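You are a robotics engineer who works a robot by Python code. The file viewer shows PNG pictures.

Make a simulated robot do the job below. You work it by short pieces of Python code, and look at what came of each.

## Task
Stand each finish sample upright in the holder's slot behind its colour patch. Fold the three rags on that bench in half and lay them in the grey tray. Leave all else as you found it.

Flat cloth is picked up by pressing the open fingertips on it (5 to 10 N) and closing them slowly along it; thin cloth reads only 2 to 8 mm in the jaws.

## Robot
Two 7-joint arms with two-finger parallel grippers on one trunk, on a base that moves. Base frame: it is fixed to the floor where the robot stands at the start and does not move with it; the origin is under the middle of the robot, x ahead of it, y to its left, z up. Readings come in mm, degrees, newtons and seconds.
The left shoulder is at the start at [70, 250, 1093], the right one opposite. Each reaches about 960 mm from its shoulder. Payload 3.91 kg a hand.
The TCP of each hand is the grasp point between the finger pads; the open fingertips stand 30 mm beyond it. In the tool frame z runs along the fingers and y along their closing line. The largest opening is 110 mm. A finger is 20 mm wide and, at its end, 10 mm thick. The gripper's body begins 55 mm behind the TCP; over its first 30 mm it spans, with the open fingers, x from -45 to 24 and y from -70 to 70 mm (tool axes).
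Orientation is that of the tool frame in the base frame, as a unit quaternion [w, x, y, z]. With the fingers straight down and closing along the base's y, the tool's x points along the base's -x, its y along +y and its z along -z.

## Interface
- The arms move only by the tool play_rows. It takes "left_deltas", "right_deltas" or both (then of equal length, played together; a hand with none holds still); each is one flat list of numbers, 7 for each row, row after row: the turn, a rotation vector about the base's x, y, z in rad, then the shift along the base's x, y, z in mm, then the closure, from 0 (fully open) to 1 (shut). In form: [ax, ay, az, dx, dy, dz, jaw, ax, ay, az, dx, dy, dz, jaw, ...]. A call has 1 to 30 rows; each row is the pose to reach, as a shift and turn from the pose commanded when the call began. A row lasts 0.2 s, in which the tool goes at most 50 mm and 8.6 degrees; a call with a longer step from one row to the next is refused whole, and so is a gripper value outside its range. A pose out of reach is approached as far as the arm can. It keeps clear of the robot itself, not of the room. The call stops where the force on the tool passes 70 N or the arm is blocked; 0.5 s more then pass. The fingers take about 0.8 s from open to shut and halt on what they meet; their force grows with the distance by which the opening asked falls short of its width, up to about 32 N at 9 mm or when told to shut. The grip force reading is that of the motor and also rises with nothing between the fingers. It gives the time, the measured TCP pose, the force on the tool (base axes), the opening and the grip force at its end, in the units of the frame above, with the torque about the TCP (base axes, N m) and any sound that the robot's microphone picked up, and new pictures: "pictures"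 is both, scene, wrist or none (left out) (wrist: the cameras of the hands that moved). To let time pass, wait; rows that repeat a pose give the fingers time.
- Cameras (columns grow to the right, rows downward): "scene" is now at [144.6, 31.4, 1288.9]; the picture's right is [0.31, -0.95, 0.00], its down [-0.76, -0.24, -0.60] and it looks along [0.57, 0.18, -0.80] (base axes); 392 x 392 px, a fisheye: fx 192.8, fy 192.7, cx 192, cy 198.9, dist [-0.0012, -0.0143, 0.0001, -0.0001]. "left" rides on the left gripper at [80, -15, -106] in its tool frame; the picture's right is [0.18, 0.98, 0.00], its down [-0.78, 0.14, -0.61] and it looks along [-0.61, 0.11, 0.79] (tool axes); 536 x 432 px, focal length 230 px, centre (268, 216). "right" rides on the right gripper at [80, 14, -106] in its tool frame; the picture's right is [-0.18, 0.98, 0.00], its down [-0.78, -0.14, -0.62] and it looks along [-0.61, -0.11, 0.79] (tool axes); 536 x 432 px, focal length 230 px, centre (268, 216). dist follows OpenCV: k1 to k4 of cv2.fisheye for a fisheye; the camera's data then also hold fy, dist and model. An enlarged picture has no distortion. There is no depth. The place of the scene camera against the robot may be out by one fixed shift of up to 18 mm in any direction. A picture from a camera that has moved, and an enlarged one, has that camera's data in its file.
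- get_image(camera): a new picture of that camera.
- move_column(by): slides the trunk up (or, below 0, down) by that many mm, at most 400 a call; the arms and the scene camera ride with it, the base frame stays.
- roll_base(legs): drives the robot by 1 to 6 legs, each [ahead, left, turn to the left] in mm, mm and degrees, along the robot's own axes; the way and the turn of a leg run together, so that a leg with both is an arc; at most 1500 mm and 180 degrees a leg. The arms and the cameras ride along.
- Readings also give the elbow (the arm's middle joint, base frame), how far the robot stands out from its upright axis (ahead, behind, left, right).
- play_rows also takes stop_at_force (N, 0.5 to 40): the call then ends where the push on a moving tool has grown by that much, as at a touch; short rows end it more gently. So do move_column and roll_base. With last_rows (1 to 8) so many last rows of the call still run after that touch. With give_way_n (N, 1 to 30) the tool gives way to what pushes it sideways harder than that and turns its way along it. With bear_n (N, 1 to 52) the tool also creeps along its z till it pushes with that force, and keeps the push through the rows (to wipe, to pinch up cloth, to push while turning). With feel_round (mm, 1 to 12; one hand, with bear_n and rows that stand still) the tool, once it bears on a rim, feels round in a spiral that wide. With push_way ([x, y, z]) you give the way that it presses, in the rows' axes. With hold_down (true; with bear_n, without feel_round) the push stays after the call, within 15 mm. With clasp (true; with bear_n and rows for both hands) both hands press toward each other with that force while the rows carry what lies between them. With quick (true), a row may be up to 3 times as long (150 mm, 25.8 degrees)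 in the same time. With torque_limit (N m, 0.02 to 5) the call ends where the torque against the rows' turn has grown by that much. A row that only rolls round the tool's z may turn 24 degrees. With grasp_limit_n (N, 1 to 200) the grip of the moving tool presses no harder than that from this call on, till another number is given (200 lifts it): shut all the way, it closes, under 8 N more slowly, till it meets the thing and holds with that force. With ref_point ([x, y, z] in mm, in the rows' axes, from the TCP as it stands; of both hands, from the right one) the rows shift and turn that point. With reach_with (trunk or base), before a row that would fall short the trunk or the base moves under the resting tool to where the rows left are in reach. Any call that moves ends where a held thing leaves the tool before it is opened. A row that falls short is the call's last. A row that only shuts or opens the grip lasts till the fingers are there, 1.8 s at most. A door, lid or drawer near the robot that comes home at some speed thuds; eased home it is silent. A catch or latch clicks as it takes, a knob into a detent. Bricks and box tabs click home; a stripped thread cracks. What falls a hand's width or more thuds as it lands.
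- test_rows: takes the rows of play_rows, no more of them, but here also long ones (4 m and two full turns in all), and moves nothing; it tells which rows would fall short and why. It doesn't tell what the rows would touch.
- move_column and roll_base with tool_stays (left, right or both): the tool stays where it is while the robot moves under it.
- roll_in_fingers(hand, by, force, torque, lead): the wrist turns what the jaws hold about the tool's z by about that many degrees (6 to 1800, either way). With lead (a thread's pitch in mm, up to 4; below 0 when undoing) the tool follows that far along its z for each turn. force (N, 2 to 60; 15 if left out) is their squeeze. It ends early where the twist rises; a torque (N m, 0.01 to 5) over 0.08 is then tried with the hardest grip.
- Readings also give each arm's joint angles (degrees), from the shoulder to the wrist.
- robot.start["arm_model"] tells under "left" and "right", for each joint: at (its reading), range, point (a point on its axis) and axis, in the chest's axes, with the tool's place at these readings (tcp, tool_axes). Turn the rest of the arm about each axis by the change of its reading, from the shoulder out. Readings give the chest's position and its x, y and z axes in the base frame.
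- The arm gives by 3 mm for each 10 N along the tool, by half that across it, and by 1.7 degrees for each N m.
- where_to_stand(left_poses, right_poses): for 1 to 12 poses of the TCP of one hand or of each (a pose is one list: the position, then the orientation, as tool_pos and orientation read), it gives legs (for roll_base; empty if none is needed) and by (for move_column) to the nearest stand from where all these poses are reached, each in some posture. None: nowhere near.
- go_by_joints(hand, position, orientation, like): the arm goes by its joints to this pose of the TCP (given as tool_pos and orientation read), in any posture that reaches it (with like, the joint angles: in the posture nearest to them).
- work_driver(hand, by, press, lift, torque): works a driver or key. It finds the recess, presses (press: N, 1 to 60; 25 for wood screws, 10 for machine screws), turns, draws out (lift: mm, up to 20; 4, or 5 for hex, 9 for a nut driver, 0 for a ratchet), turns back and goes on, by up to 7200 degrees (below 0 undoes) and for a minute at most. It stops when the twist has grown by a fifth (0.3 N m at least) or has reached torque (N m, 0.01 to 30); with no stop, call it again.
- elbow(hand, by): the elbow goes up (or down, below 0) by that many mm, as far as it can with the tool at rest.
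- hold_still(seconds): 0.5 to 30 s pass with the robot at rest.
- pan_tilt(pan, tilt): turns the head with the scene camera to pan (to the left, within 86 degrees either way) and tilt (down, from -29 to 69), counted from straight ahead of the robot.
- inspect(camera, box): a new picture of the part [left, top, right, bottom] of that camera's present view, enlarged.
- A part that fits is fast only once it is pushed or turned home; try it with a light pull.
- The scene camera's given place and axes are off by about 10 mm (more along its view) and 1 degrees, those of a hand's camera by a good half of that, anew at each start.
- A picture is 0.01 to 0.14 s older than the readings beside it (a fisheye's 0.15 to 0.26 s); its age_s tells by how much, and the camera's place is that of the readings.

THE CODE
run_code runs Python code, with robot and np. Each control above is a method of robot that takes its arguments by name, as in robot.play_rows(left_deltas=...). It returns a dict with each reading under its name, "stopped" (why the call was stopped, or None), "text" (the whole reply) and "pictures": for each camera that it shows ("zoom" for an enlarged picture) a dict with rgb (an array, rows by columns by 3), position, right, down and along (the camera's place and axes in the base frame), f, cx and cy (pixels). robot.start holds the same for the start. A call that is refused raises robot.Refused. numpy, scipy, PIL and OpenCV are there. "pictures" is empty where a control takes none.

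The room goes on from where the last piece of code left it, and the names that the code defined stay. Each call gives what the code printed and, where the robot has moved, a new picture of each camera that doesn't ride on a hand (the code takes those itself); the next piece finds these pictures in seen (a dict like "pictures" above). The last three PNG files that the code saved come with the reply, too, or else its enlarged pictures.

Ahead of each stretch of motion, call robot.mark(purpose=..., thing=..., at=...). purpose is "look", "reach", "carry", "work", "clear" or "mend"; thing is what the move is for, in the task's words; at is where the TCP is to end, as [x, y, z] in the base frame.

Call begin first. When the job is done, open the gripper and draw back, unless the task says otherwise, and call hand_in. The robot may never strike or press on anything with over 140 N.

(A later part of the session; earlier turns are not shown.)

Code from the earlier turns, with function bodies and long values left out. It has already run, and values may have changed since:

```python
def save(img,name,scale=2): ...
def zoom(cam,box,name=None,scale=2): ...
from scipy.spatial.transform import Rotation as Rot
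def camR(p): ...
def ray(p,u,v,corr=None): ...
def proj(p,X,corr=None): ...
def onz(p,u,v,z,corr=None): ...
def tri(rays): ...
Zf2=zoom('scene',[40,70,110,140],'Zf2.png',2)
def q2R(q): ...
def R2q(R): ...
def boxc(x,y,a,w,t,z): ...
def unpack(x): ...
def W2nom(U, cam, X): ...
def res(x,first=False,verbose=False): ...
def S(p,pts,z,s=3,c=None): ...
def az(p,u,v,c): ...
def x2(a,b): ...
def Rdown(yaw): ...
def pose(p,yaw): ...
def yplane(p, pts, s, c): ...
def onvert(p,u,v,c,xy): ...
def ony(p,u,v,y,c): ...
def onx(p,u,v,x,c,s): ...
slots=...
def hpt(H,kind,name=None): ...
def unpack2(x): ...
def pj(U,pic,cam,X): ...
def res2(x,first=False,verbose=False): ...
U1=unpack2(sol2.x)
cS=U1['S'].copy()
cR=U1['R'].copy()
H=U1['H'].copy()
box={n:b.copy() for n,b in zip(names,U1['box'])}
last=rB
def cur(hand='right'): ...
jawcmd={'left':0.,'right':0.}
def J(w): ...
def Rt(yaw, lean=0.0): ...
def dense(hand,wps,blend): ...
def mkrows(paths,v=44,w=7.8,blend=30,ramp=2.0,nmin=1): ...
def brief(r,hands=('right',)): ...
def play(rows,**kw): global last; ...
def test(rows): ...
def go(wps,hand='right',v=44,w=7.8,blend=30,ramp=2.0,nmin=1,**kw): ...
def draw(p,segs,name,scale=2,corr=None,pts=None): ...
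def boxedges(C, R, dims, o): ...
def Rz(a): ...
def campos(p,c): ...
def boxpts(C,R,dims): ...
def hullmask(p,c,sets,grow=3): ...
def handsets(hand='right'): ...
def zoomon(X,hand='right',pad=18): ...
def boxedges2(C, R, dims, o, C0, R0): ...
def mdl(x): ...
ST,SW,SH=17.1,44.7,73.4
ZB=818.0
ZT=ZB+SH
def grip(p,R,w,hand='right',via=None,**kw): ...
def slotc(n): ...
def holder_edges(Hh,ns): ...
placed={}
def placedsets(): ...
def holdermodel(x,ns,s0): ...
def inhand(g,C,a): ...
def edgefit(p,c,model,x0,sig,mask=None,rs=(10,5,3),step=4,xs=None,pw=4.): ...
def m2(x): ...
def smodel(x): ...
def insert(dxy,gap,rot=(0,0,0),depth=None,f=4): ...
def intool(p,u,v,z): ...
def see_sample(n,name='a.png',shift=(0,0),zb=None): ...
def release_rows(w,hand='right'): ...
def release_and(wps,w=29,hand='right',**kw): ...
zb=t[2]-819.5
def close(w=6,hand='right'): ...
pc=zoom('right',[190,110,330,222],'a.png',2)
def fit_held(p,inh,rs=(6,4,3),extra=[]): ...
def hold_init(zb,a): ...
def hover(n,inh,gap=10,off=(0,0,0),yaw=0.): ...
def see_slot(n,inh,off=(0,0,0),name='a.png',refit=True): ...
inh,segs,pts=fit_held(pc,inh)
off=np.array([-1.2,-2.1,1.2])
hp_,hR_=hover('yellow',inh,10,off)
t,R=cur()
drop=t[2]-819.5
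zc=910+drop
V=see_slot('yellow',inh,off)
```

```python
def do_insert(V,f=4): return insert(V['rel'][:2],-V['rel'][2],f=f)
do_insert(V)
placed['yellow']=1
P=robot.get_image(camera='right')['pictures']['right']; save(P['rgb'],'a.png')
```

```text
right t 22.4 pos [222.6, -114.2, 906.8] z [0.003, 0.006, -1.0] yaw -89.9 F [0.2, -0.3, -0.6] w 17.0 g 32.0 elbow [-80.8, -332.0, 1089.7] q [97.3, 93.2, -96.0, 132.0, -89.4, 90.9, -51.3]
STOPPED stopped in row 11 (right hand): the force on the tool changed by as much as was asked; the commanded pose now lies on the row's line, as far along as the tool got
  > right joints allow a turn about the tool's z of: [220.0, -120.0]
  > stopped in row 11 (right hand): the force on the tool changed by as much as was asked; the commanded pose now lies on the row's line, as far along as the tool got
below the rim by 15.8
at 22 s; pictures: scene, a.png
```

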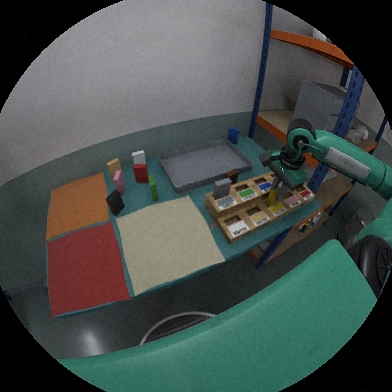

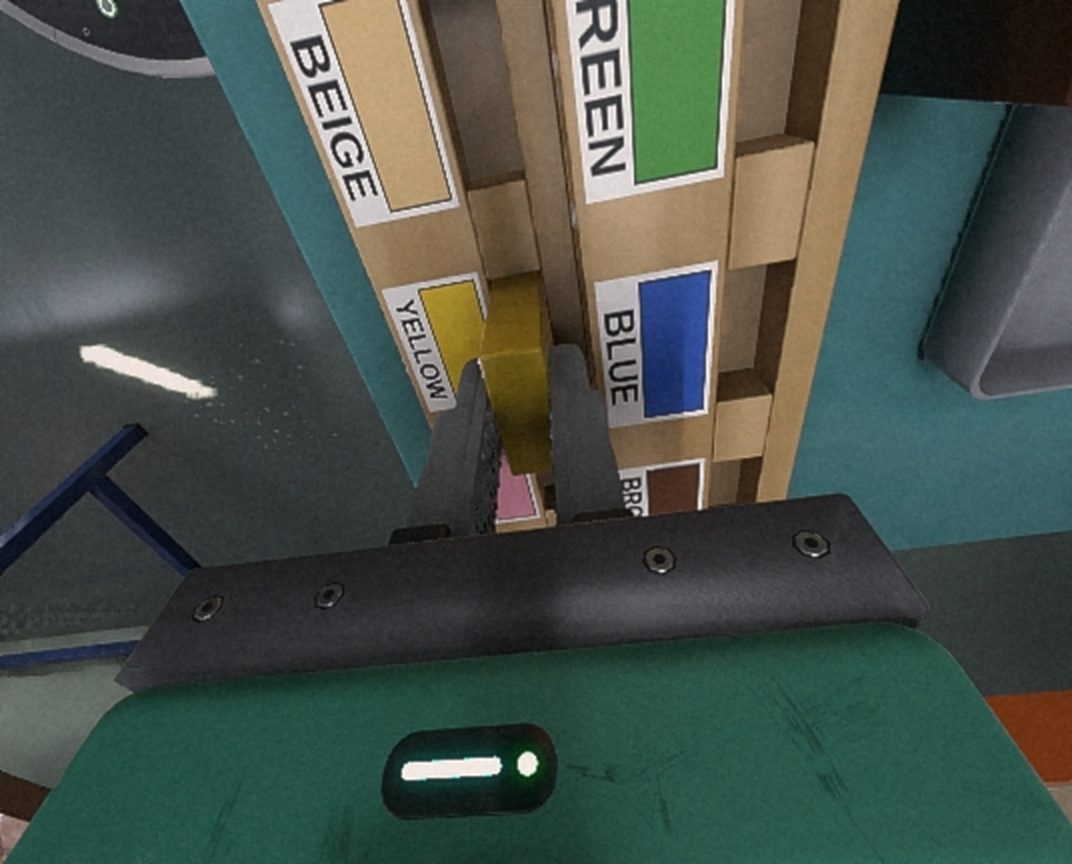

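```python
def grasp_pose(n,off,z,lean=0.):
    b=box[n]; R=Rt(np.degrees(b[2])-90,lean)
    return np.array([b[0]+off[0],b[1]+off[1],z])-Rdown(np.degrees(b[2])-90)@[0,1.5,0],R
gp,gR=grasp_pose('brown',(-1.6,-1.8),892)
t,R=cur()
robot.mark(purpose='reach',thing='brown finish sample',at=gp.tolist())
release_and([((t[0],t[1],948),R,None),((gp[0],gp[1],948),gR,J(32)),(gp,gR,None)],w=25,blend=12)
def peek(name='b.png'):
    return zoom('right',[190,110,330,250],name,2)
pc=peek()
```

```text
right t 25.0 pos [353.9, -38.0, 892.2] z [0.0, -0.003, -1.0] yaw -78.8 F [-0.1, -0.2, -0.3] w 30.9 g 0.0 elbow [84.9, -295.9, 1102.9] q [94.7, 68.6, -96.8, 116.1, -89.8, 87.0, -53.8]
  > right joints allow a turn about the tool's z of: [220.0, -110.0]
at 25 s; pictures: scene, b.png
```

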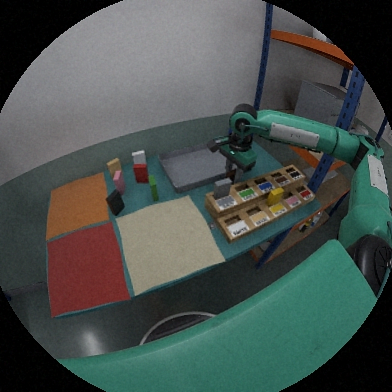

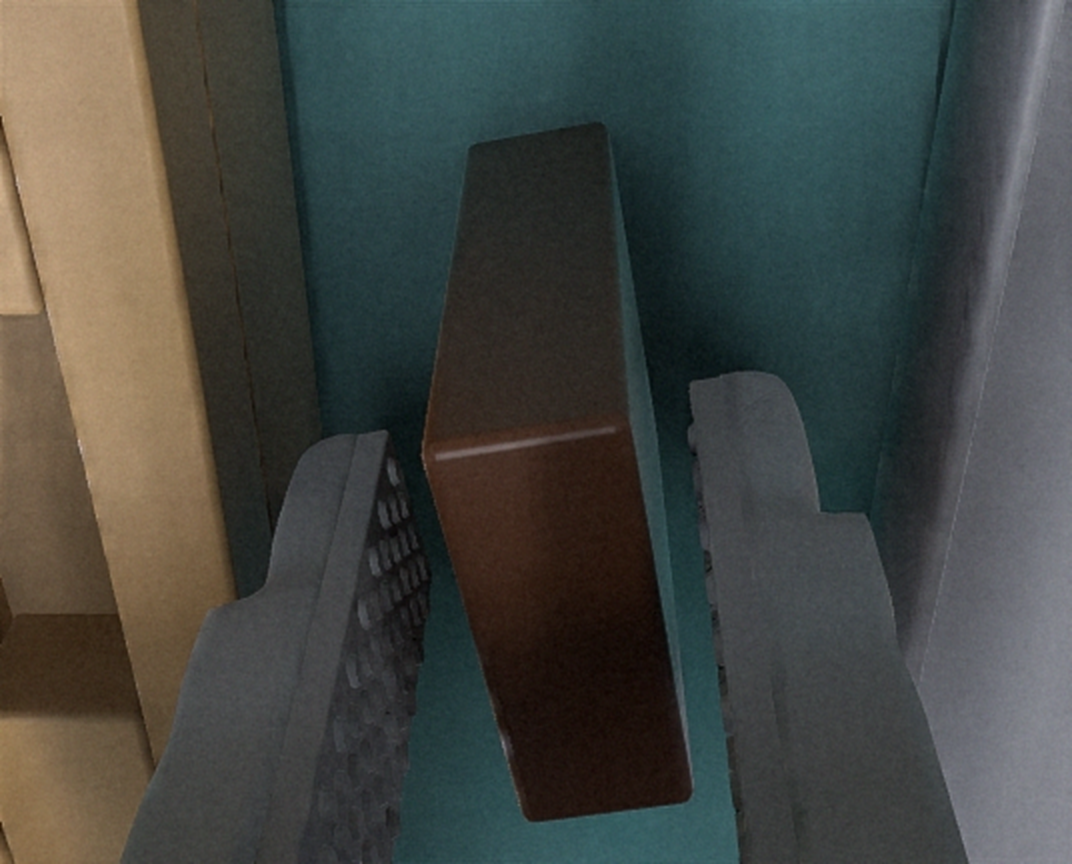

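```python
def take(n,zb):
    close(); pc=peek(None)
    t,R=cur(); a=np.arctan2(R[1,1],R[0,1])
    inh=hold_init(zb,a); inh,segs,pts=fit_held(pc,inh); draw(pc,segs,'b.png',2,cR,pts); print(inh[0])
    assert 15<last['right_width']<19
    del box[n]; return inh
inh=take('brown',818.8)
off=np.array([-1.0,-2.5,0.4])
hp_,hR_=hover('brown',inh,10,off); t,R=cur(); drop=t[2]-818.8
robot.mark(purpose='carry',thing='brown finish sample',at=[float(hp_[0]),float(hp_[1]),float(hp_[2]-28)])
zc=895+drop
go([((t[0],t[1],zc),R,None),((hp_[0],hp_[1],zc),hR_,None),(hp_,hR_,None)],blend=[0,12,10,0])
V=see_slot('brown',inh,off)
```

```text
right t 25.6 pos [354.3, -38.9, 891.5] z [0.0, -0.003, -1.0] yaw -78.8 F [-0.1, -0.1, 0.2] w 17.3 g 31.8 elbow [84.9, -295.9, 1102.9] q [94.6, 68.5, -96.8, 115.9, -89.8, 87.0, -54.0]
  > right joints allow a turn about the tool's z of: [220.0, -110.0]
held [0.19, 0.73, -0.06] [-0.06, -0.19, -0.03] (111, 0.25)
[ 0.8  1.8 36.1]
right t 27.7 pos [296.6, -194.0, 956.4] z [-0.004, -0.001, -1.0] yaw -89.8 F [-0.1, -0.2, -0.6] w 17.3 g 31.6 elbow [-46.0, -329.9, 1096.0] q [97.7, 88.1, -89.1, 112.9, -86.4, 98.0, -65.3]
  > right joints allow a turn about the tool's z of: [230.0, -100.0]
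held [0.24, 0.49, -0.04] [-0.07, -0.15, 0.04] (108, 0.32)
holder [-0.7, -2.6, 0.72] [-0.06, 0.33, 0.27] (495, 0.18)
slot - sample bottom [0.92, -0.63, -9.29] turn [-0.01, 0.43, 0.17]
at 28 s; pictures: scene, b.png, a.png
```

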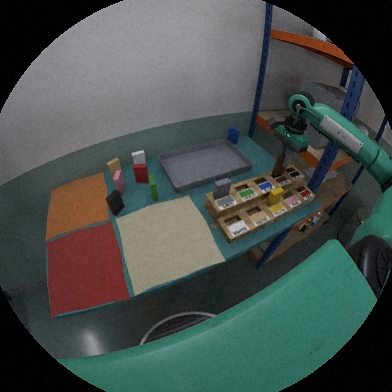

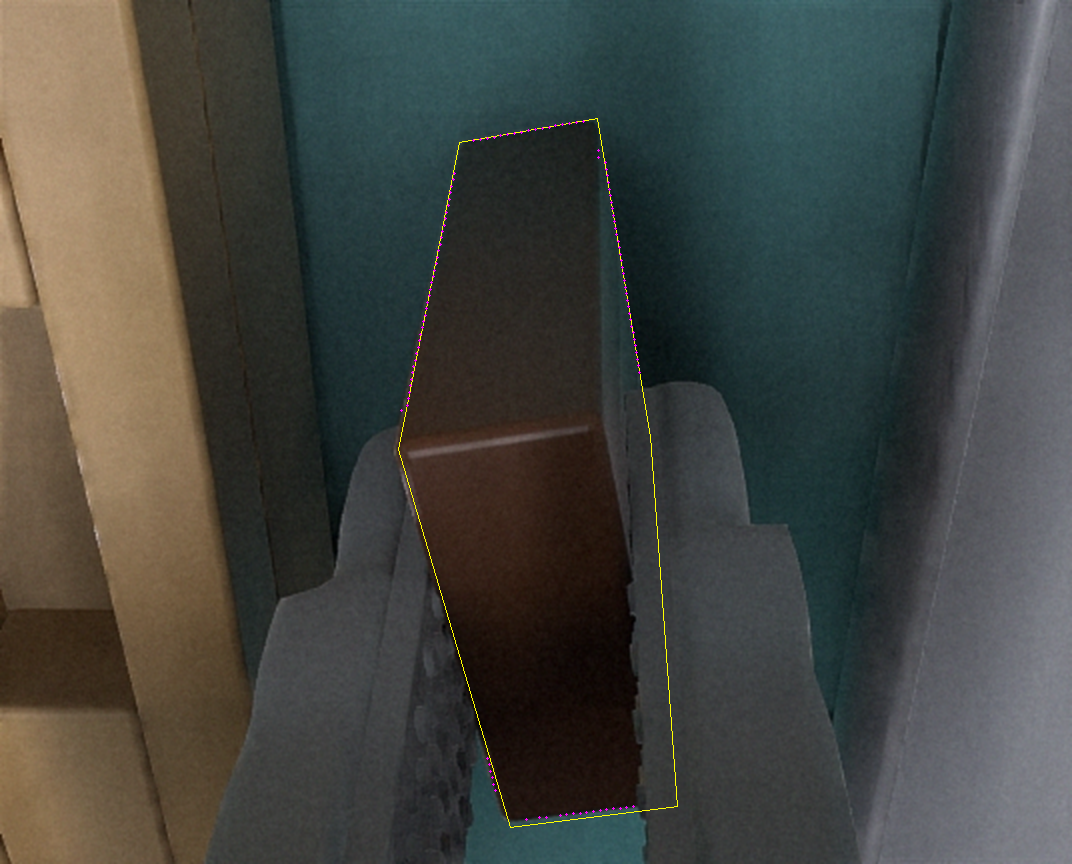

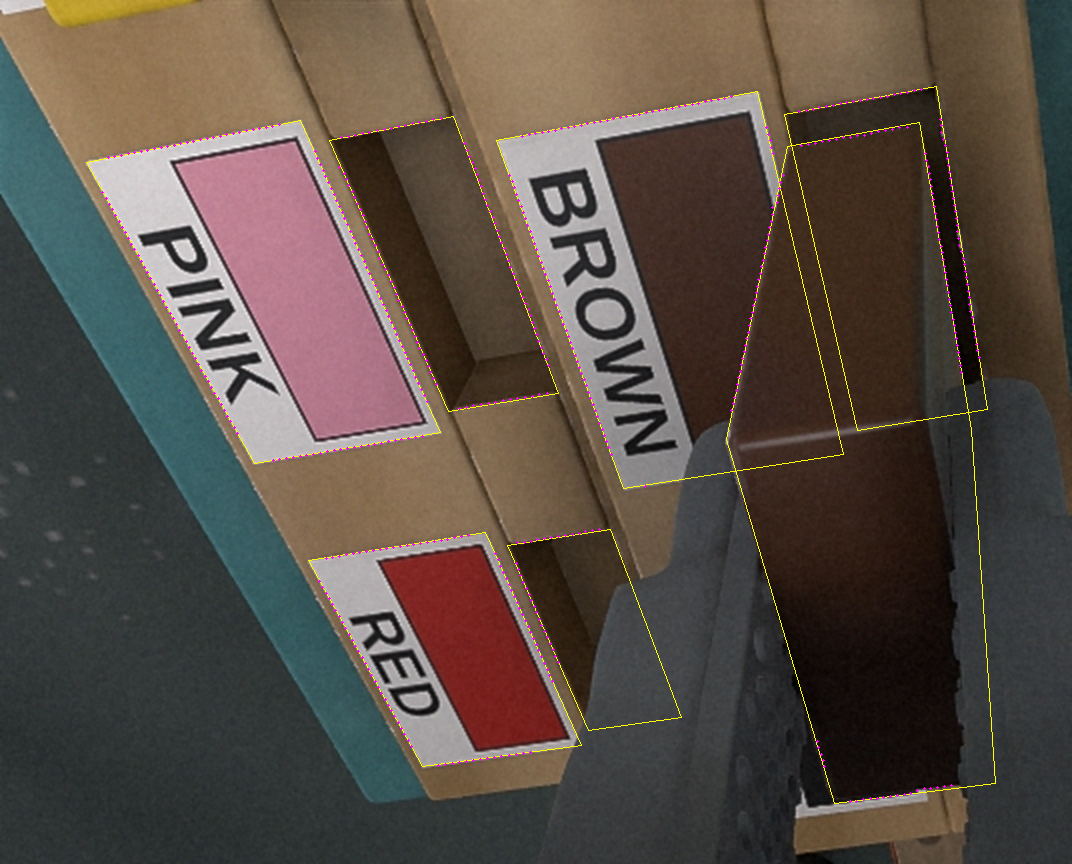

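```python
do_insert(V); placed['brown']=1
Zg=zoom('scene',[255,85,335,185],'a.png',2)
P=robot.get_image(camera='right')['pictures']['right']; save(P['rgb'],'b.png')
save(Zf2['rgb'][110:330,100:350],'c.png',4)
```

```text
right t 30.6 pos [297.9, -193.8, 929.7] z [-0.003, -0.0, -1.0] yaw -89.8 F [0.0, -0.2, -0.1] w 17.3 g 31.8 elbow [-47.0, -330.2, 1094.0] q [94.9, 88.3, -90.4, 113.1, -88.1, 94.2, -65.4]
STOPPED stopped in row 11 (right hand): the force on the tool changed by as much as was asked; the commanded pose now lies on the row's line, as far along as the tool got
  > right joints allow a turn about the tool's z of: [230.0, -100.0]
  > stopped in row 11 (right hand): the force on the tool changed by as much as was asked; the commanded pose now lies on the row's line, as far along as the tool got
below the rim by 17.4
at 31 s; pictures: scene, a.png, b.png, c.png
```

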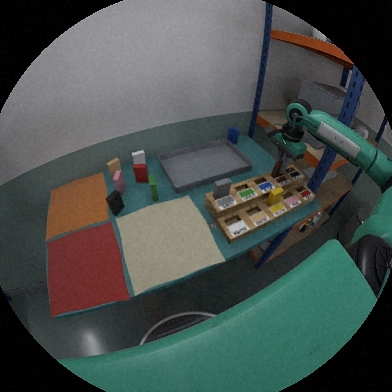

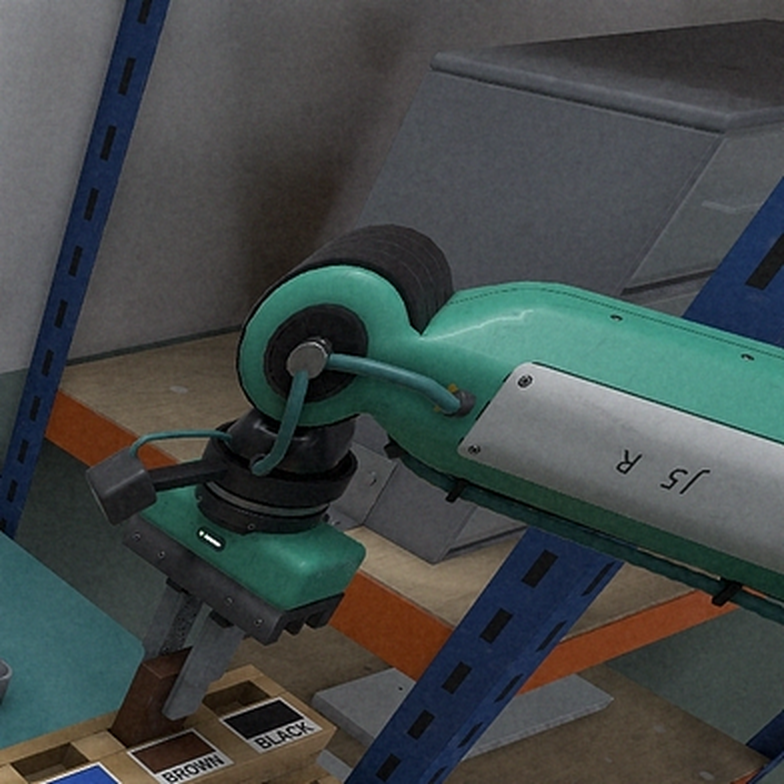

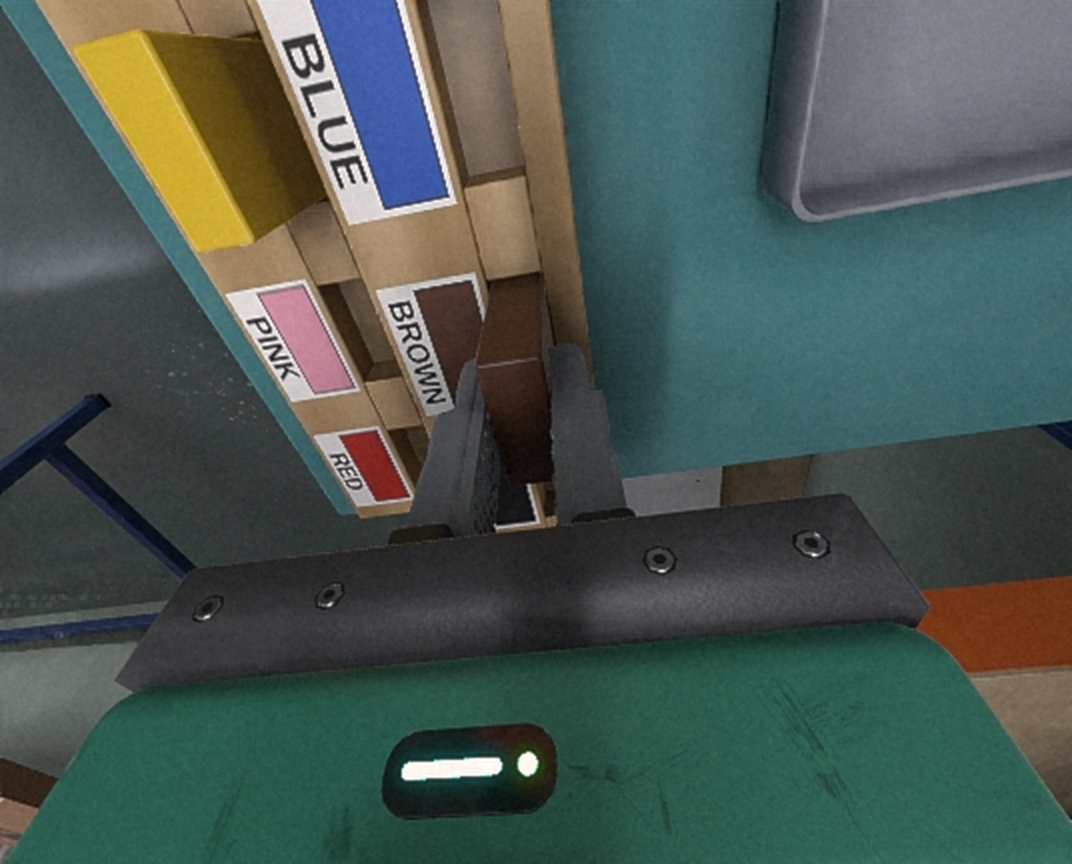

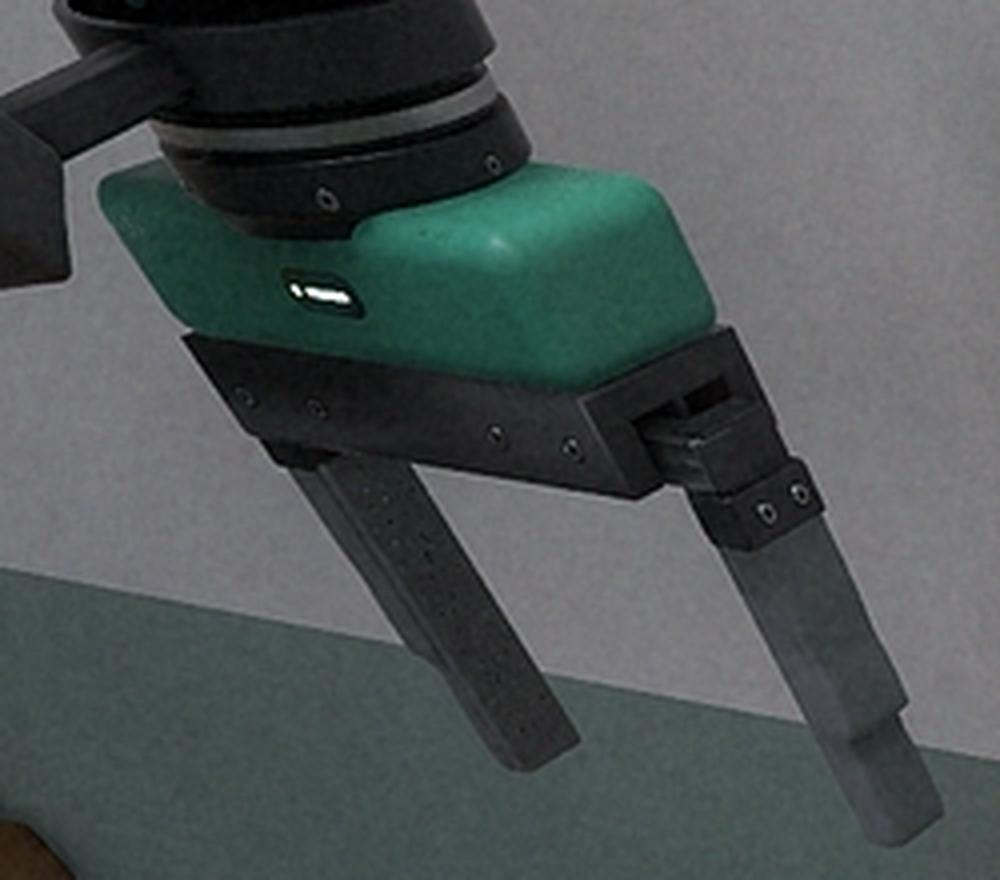

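```python
def hullpts(t,R,w=32):
    S_={'fing':np.vstack([boxpts(t+R@[0,s*(w/2+5),15],R,(20,10,30)) for s in(-1,1)]+[boxpts(t+R@[0,s*(w/2+7.5),-27],R,(22,15,56)) for s in(-1,1)]),
        'body':boxpts(t+R@[-10.5,0,-82],R,(69,120,54)),'cam':boxpts(t+R@[86,15,-116],R,(42,38,44)),
        'wrist':(t+R@[0,0,-190])+np.array([[55,0,0],[-55,0,0],[0,55,0],[0,-55,0],[0,0,55],[0,0,-55]])}
    return S_
def extents(t,R,w=32):
    for k,X in hullpts(t,R,w).items(): print('  ',k,X.min(0).round(0).tolist(),X.max(0).round(0).tolist())
print('shelf box',onz(Zg,432/2,562/2,947,cS),onz(Zg,352/2,525/2,947,cS),'post',ony(Zg,470/2,685/2,-341,cS))
def plane_x(p,u,v,x,c):
    o,d=ray(p,u,v,c); return o+d*(x-o[0])/d[0]
print('post face at x=200',[plane_x(Zg,u/2,v/2,200,cS) for u,v in[(590,545),(420,770)]],'at 243',[plane_x(Zg,u/2,v/2,243,cS) for u,v in[(525,535),(365,760)]])
b=box['blue']; yawb=np.degrees(b[2])-90
gR=Rt(yawb,-37); gp=np.array([b[0]-1,b[1]-2,890])+Rdown(yawb)@[-10,-1.5,0]
print(gp); extents(gp,gR)
t,R=cur()
wps=[((t[0],t[1],985),R,None),((470,-205,975),Rt(-120,-22),J(36)),(gp+[0,0,47],gR,None)]
test(mkrows({'right':wps}))
```

```text
shelf box [ 298.  -402.2  947. ] [ 352.9 -392.8  947. ] post [ 211.9 -341.   928.1]
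post face at x=200 [array([ 200. , -318.8, 1032.2]), array([ 200. , -328.4,  873.6])] at 243 [array([ 243. , -356.8, 1006. ]), array([ 243. , -361.2,  833.3])]
[ 596.  -222.3  890. ]
   fing [544.0, -273.0, 860.0] [633.0, -186.0, 941.0]
   body [480.0, -334.0, 907.0] [624.0, -185.0, 991.0]
   cam [570.0, -268.0, 1004.0] [640.0, -201.0, 1065.0]
   wrist [453.0, -351.0, 987.0] [563.0, -241.0, 1097.0]
every row is in reach
at 31 s; pictures: scene
```

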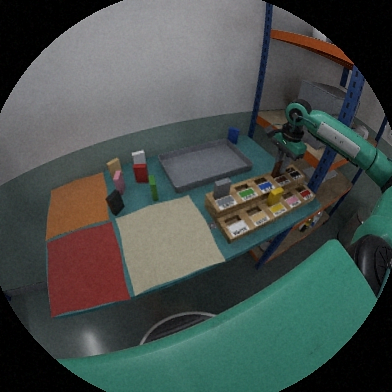

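```python
robot.mark(purpose='reach',thing='blue finish sample',at=gp.tolist())
release_and(wps,w=30,blend=[0,14,60,0])
xb=see_sample('blue','a.png',(-1,-2))
P=robot.get_image(camera='right')['pictures']['right']; save(P['rgb'],'b.png')
```

```text
right t 33.8 pos [596.0, -223.1, 936.3] z [0.46, 0.385, -0.8] yaw -140.2 F [0.2, -0.6, -0.3] w 34.2 g 0.1 elbow [135.0, -268.9, 1081.0] q [86.1, 60.4, -83.6, 59.5, -67.2, 64.4, -46.6]
  > right joints allow a turn about the tool's z of: [220.0, -120.0]
blue seen [604.14, -217.5, 854.74] shift [-1.45, -2.53, 0.04] yaw -49.66 (93, 1.29)
at 34 s; pictures: scene, a.png, b.png
```

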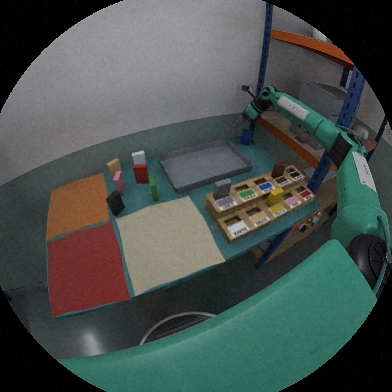

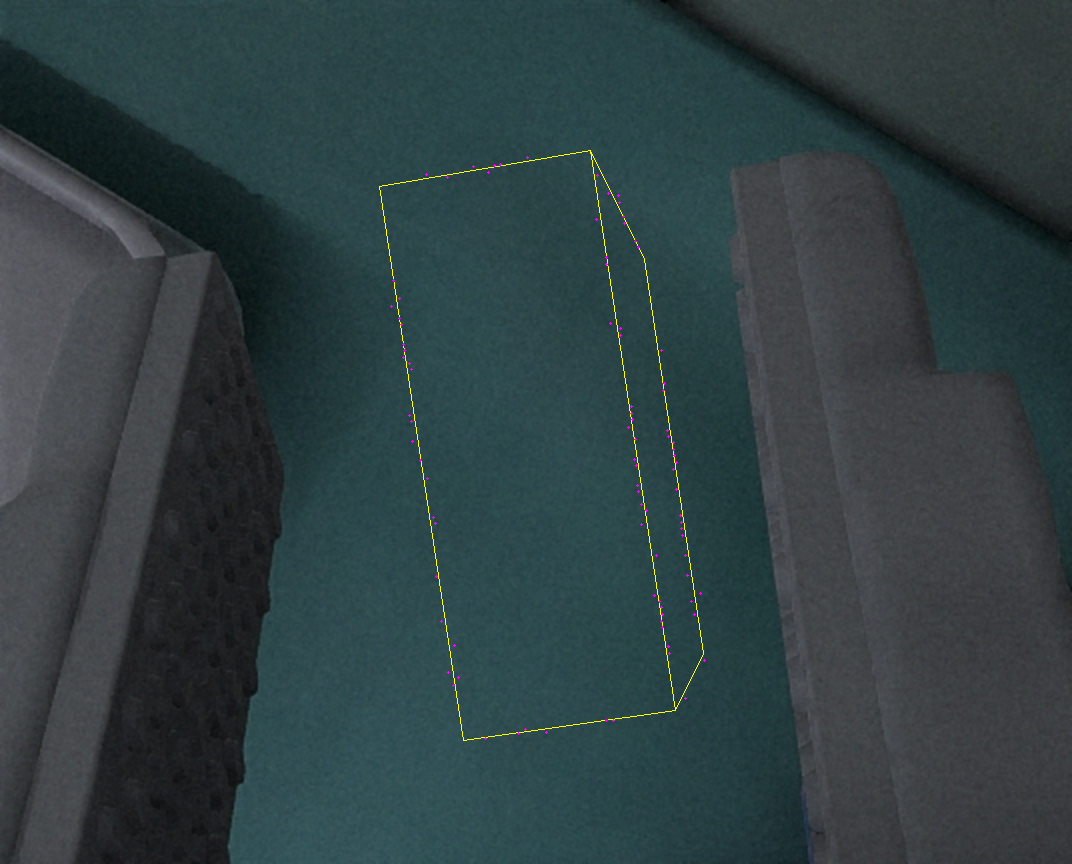

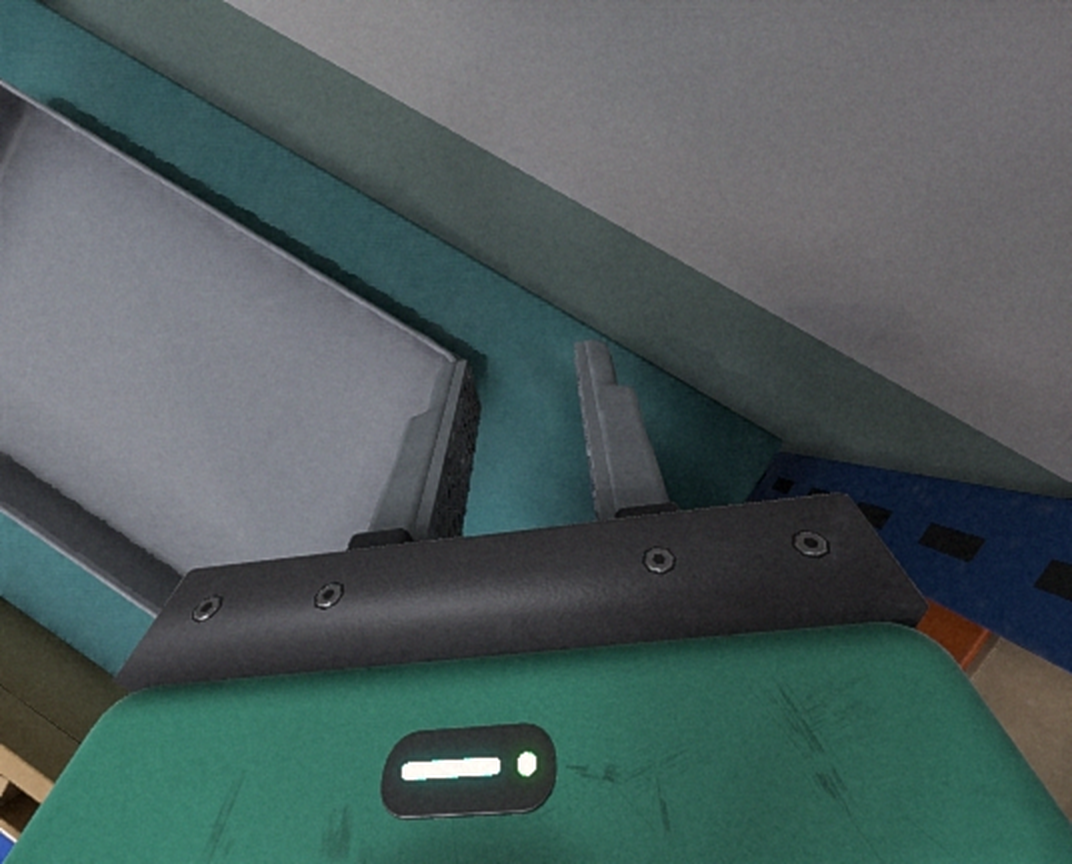

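```python
Zq=zoom('scene',[215,85,285,155],'a.png',3)
Zq2=zoom('right',[230,160,400,290],'b.png',2)
b=box['blue']
draw(Zq,[e[:2] for e in boxedges(np.array([b[0],b[1],ZB+SH/2]),Rz(b[2]),(ST,SW,SH),campos(Zq,cS))],'a.png',3,cS+U1['SC'])
print(last['text'])
```

```text
clock: 33.8
left_tool_pos: [347.8, 829.4, 1060.8]
left_orientation: [0.002, -0.003, 1.0, -0.001]
left_force: [0.0, -0.4, 0.2]
left_moment: [0.05, 0.0, 0.0]
left_width: 110.1
left_gripper_force: 0.0
left_joint angles: [140.3, 76.0, -125.1, 101.1, 103.5, -101.2, 23.3]
left_elbow: [2.0, 952.8, 1172.8]
right_tool_pos: [596.0, -223.1, 936.3]
right_orientation: [-0.108, 0.892, 0.323, 0.297]
right_force: [0.2, -0.6, -0.3]
right_moment: [0.04, 0.01, 0.04]
right_width: 34.2
right_gripper_force: 0.1
right_joint angles: [86.1, 60.4, -83.6, 59.5, -67.2, 64.4, -46.6]
right_elbow: [135.0, -268.9, 1081.0]
right joints allow a turn about the tool's z of: [220.0, -120.0]
trunk travel left (down, up): [-527.0, 413.0]
robot x, y, heading: [-148.1, 319.4, 0.1]
stands out: [780.0, 290.0, 710.0, 680.0]
chest position: [-145.3, 318.7, 1092.8]
chest axes: [[1.0, -0.0006, -0.0031], [0.0006, 1.0, 0.0001], [0.0031, -0.0001, 1.0]]
head pan, tilt: [-25.0, 48.0]
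at 34 s; pictures: b.png, a.png
```

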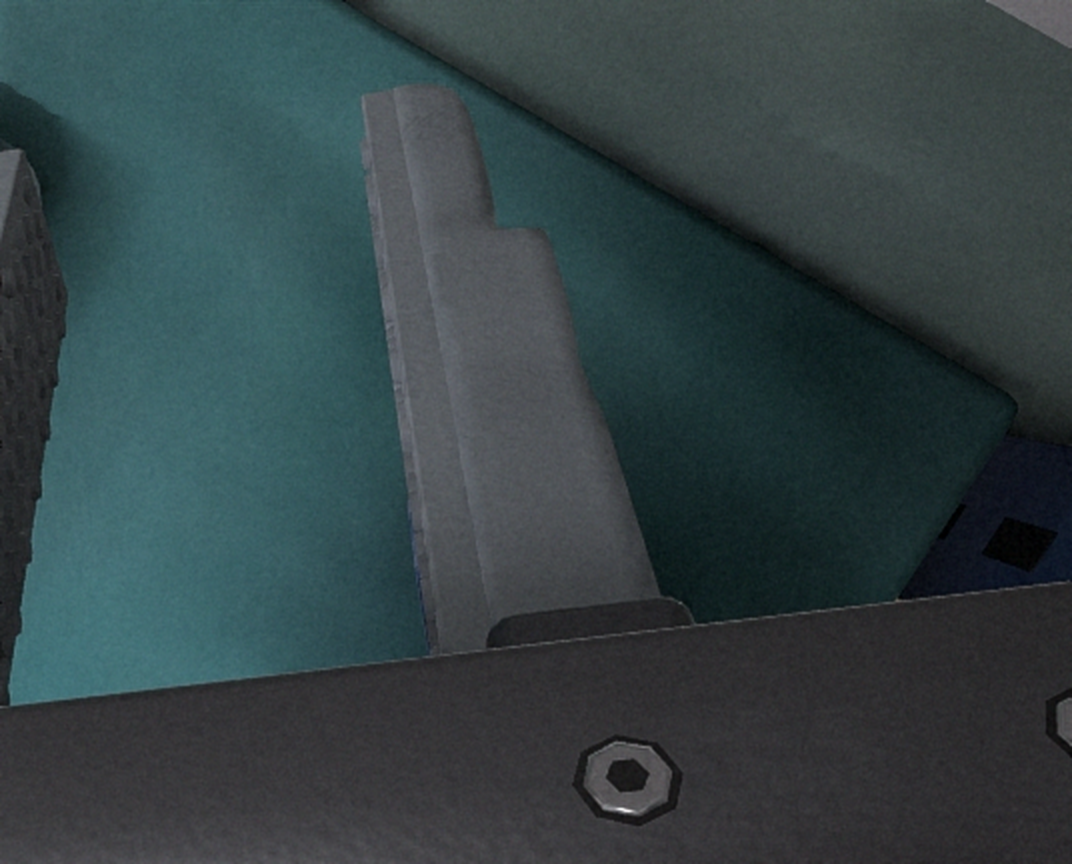

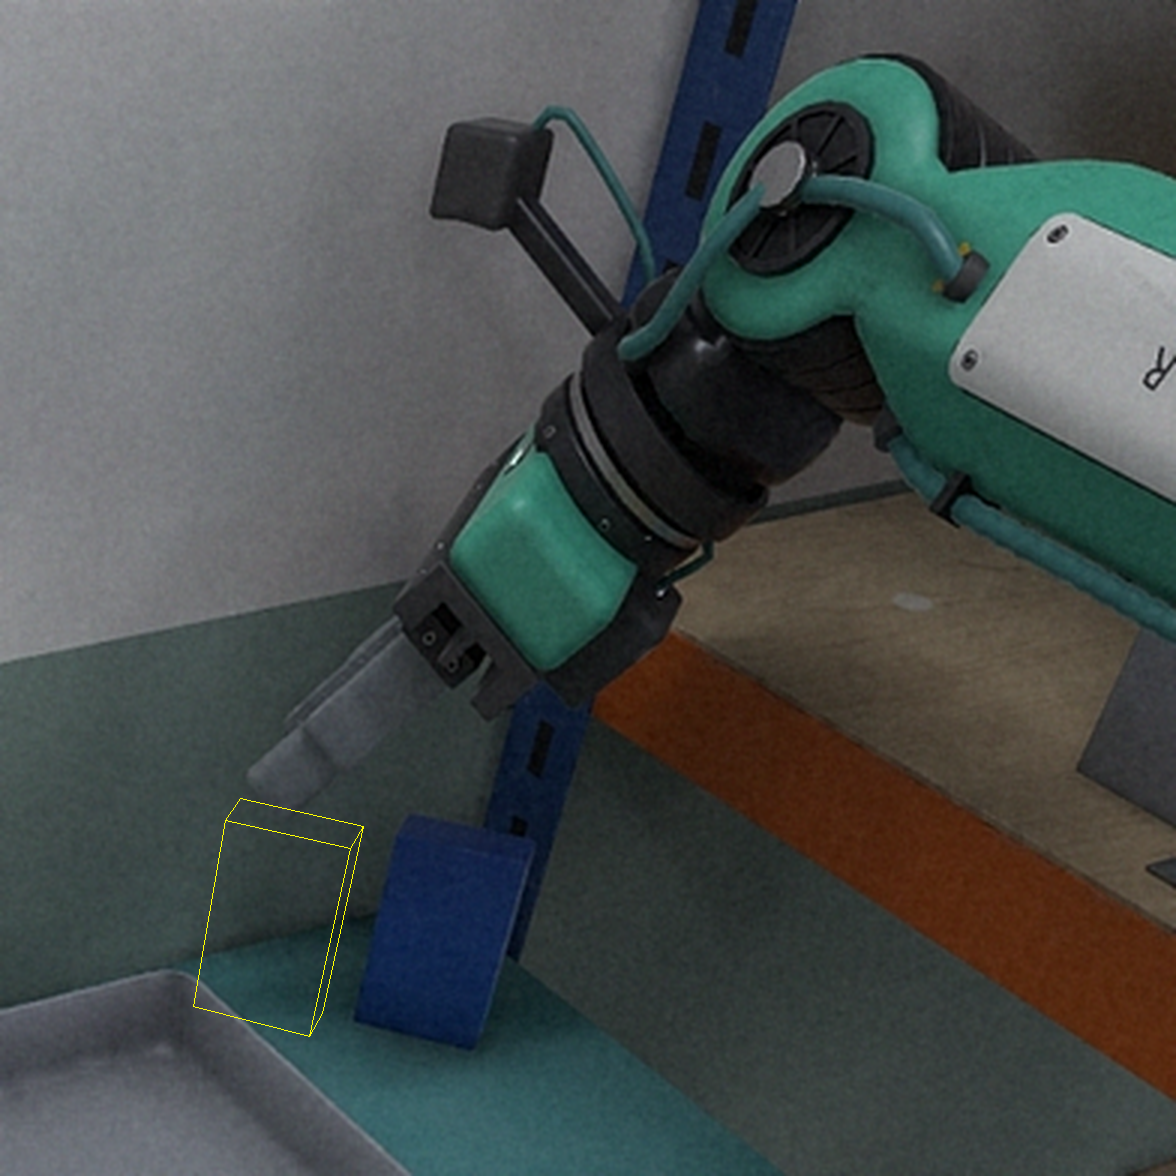

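```python
cSC=cS+U1['SC']
print(S(Zq,[(355,1019),(471,1050)],ZB,3,cSC),S(Zq,[(398,837),(409,813),(535,840),(523,864)],ZT,3,cSC))
def see_scene(n,p,C,a,name):
    o=campos(p,cSC)
    def model(x): return [(A,B,None) for A,B,s in boxedges2(x[:3],Rz(x[3]),(ST,SW,SH),o,C,Rz(a))]
    x,pts,q=edgefit(p,cSC,model,np.r_[C,a],[15,15,.3,.2],None,rs=(8,5,3,2))
    draw(p,[e[:2] for e in model(x)],name,3,cSC,pts); print(n,x[:3],np.degrees(x[3]).round(1),q); return x
Q=S(Zq,[(398,837),(409,813),(535,840),(523,864)],ZT,3,cSC); c_=Q.mean(0)
Zq3=zoom('scene',[222,115,267,160])
xb=see_scene('blue',Zq3,np.array([c_[0],c_[1],ZB+SH/2]),np.radians(-45),'a.png')
Za=zoom('scene',[90,120,320,260])
segs=[e[:2] for n,b_ in box.items() if n!='blue' for e in boxedges(np.array([b_[0],b_[1],ZB+SH/2]),Rz(b_[2]),(ST,SW,SH),campos(Za,cSC))]
segs+=[e[:2] for n in placed for e in boxedges(slotc(n)+[0,0,SH/2-H[10]],np.eye(3),(ST,SW,SH),campos(Za,cSC))]
draw(Za,segs,'b.png',3,cSC)
```

```text
[[ 585.7 -244.9  818. ]
 [ 551.2 -272.1  818. ]] [[ 583.  -242.6  891.4]
 [ 595.5 -256.1  891.4]
 [ 562.1 -285.2  891.4]
 [ 550.3 -271.1  891.4]]
blue [ 572.  -265.2  854.7] -46.2 (91, 0.32)
at 34 s; pictures: a.png, b.png
```

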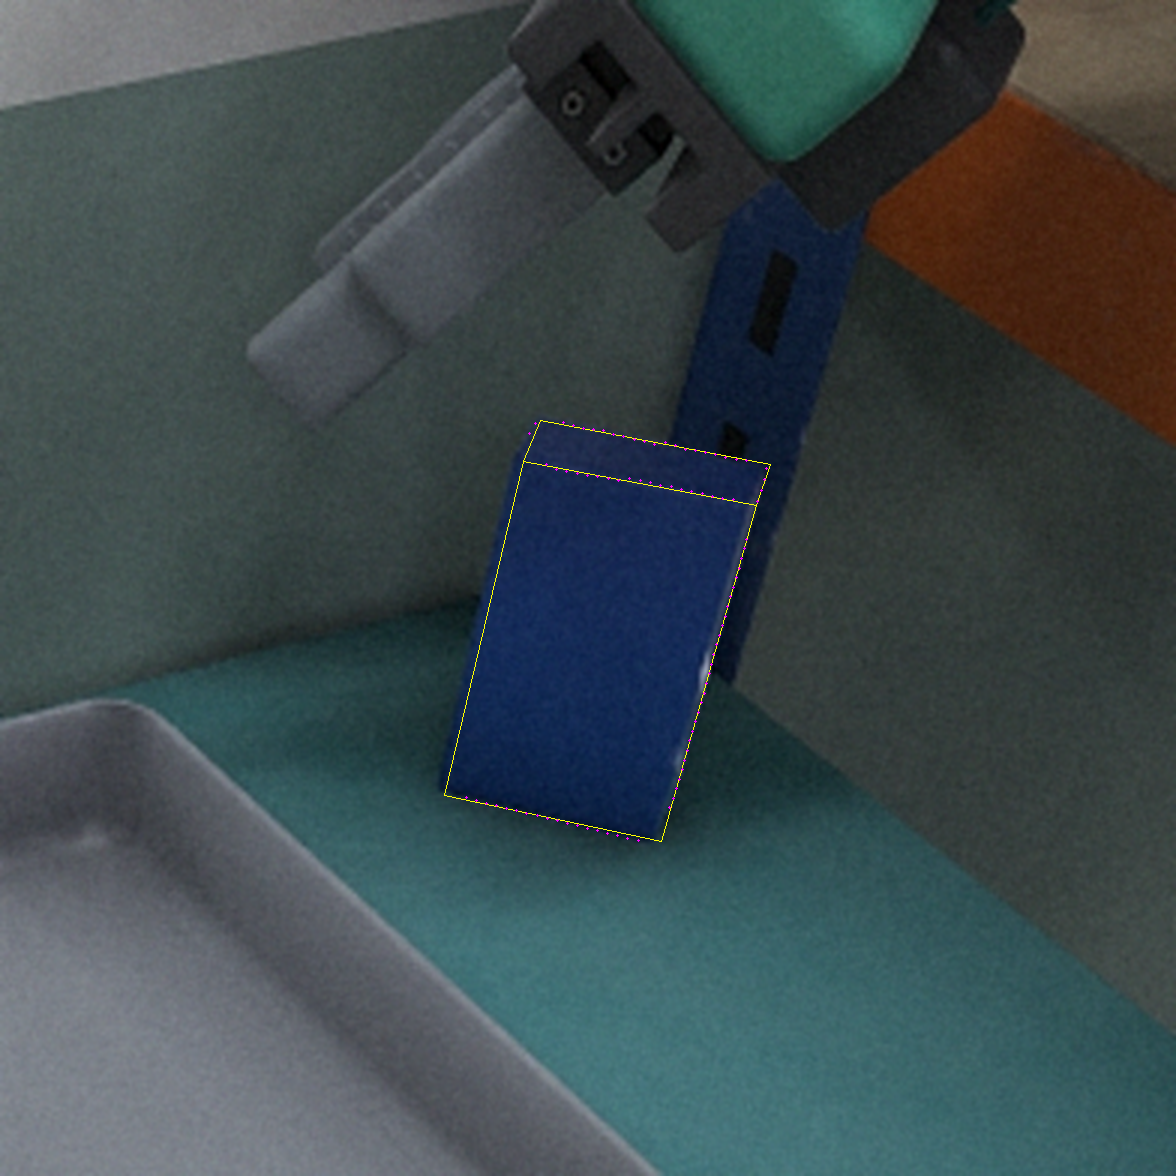

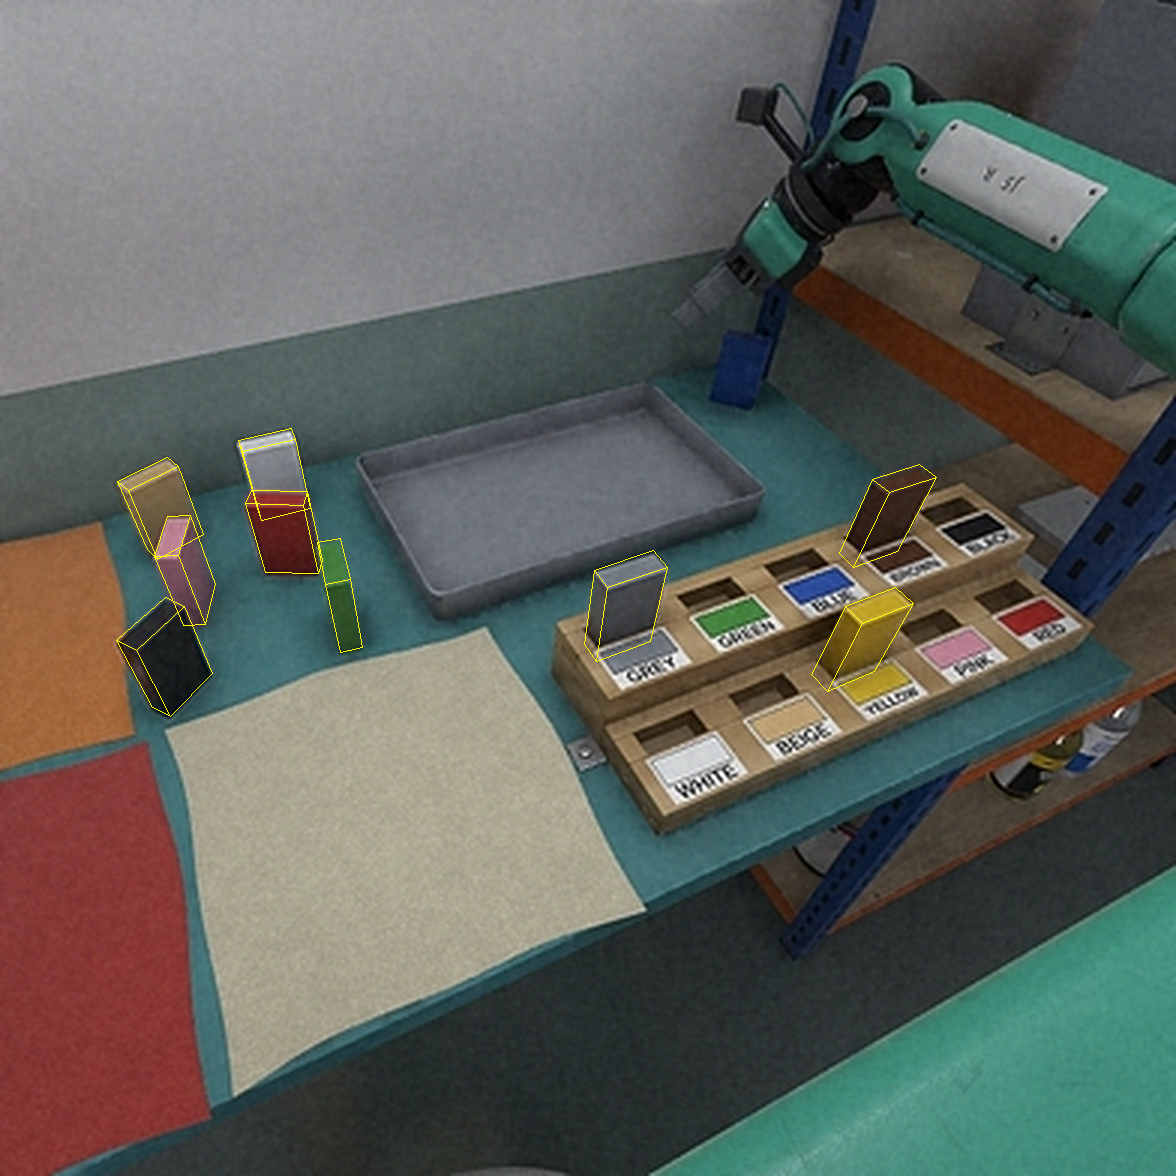

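```python
box['blue']=np.array([572.5,-264.5,np.radians(-49)])
def hullpts(t,R,w=32):
    return {'fing':np.vstack([boxpts(t+R@[0,s*(w/2+5),15],R,(20,10,30)) for s in(-1,1)]+[boxpts(t+R@[0,s*(w/2+7.5),-27],R,(22,15,56)) for s in(-1,1)]),
        'body':np.vstack([boxpts(t+R@[0,0,-82],R,(50,120,54)),boxpts(t+R@[-25,0,-90],R,(42,90,50))]),'cam':boxpts(t+R@[86,15,-116],R,(42,38,44)),
        'wrist':(t+R@[0,0,-190])+np.array([[55,0,0],[-55,0,0],[0,55,0],[0,-55,0],[0,0,55],[0,0,-55]])}
def sweep(rows,hand='right'):
    t0,R0=cur(hand); out={}
    for r_ in rows:
        for k,X in hullpts(t0+r_[3:6],Rot.from_rotvec(r_[:3]).as_matrix()@R0,110*(1-r_[6])).items(): out.setdefault(k,[]).append([X[:,0].max(),X[:,1].min(),X[:,2].min()])
    for k,v in out.items():
        v=np.array(v); print(k,'xmax',v[:,0].max().round(0),'ymin',v[:,1].min().round(0),'zmin',v[:,2].min().round(0),'end',v[-1].round(0))
def wgrasp(n,off,z,lean):
    b=box[n]; yaw=np.degrees(b[2]); R=Rt(yaw,lean)
    # the middle of the pads (12 mm past the TCP) on the middle of the narrow face
    return np.array([b[0]+off[0],b[1]+off[1],z-12])-R@[0,1.5,12],R
gp,gR=wgrasp('blue',(-1,-1.5),890,20); print(gp)
wps=[((566,-226,952),Rt(-120,-24),J(45)),((555,-245,955),Rt(-80,3),J(60)),(gp+[0,0,50],gR,J(68))]
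rows=mkrows({'right':wps},blend=60); sweep(rows['right']); print(len(rows['right'])); test(rows); extents(gp,gR,68)
```

```text
[ 567.7 -263.9  889.3]
fing xmax 632.0 ymin -308.0 zmin 907.0 end [ 614. -308.  908.]
body xmax 624.0 ymin -328.0 zmin 963.0 end [ 616. -309.  982.]
cam xmax 640.0 ymin -267.0 zmin 991.0 end [ 532. -196.  991.]
wrist xmax 606.0 ymin -352.0 zmin 1037.0 end [ 580. -270. 1063.]
16
every row is in reach
   fing [512.0, -308.0, 858.0] [614.0, -210.0, 945.0]
   body [483.0, -309.0, 932.0] [616.0, -179.0, 1013.0]
   cam [468.0, -196.0, 941.0] [532.0, -130.0, 997.0]
   wrist [470.0, -270.0, 1013.0] [580.0, -160.0, 1123.0]
at 34 s; pictures: scene
```

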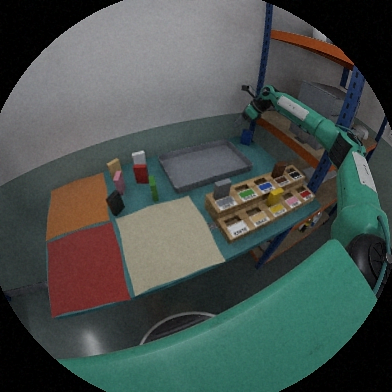

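```python
robot.mark(purpose='reach',thing='blue finish sample',at=gp.tolist())
play(rows)
xb=see_sample('blue','a.png',(-1,-1.5))
```

```text
right t 37.4 pos [568.1, -264.1, 939.9] z [0.22, -0.255, -0.942] yaw -48.7 F [-0.2, 0.0, -0.2] w 66.2 g 0.1 elbow [154.0, -256.1, 1121.9] q [98.0, 56.9, -99.0, 66.6, -102.1, 79.3, -120.4]
  > right joints allow a turn about the tool's z of: [290.0, -50.0]
blue seen [572.35, -268.78, 854.77] shift [-0.15, -4.28, 0.07] yaw -48.88 (141, 0.82)
at 37 s; pictures: scene, a.png
```

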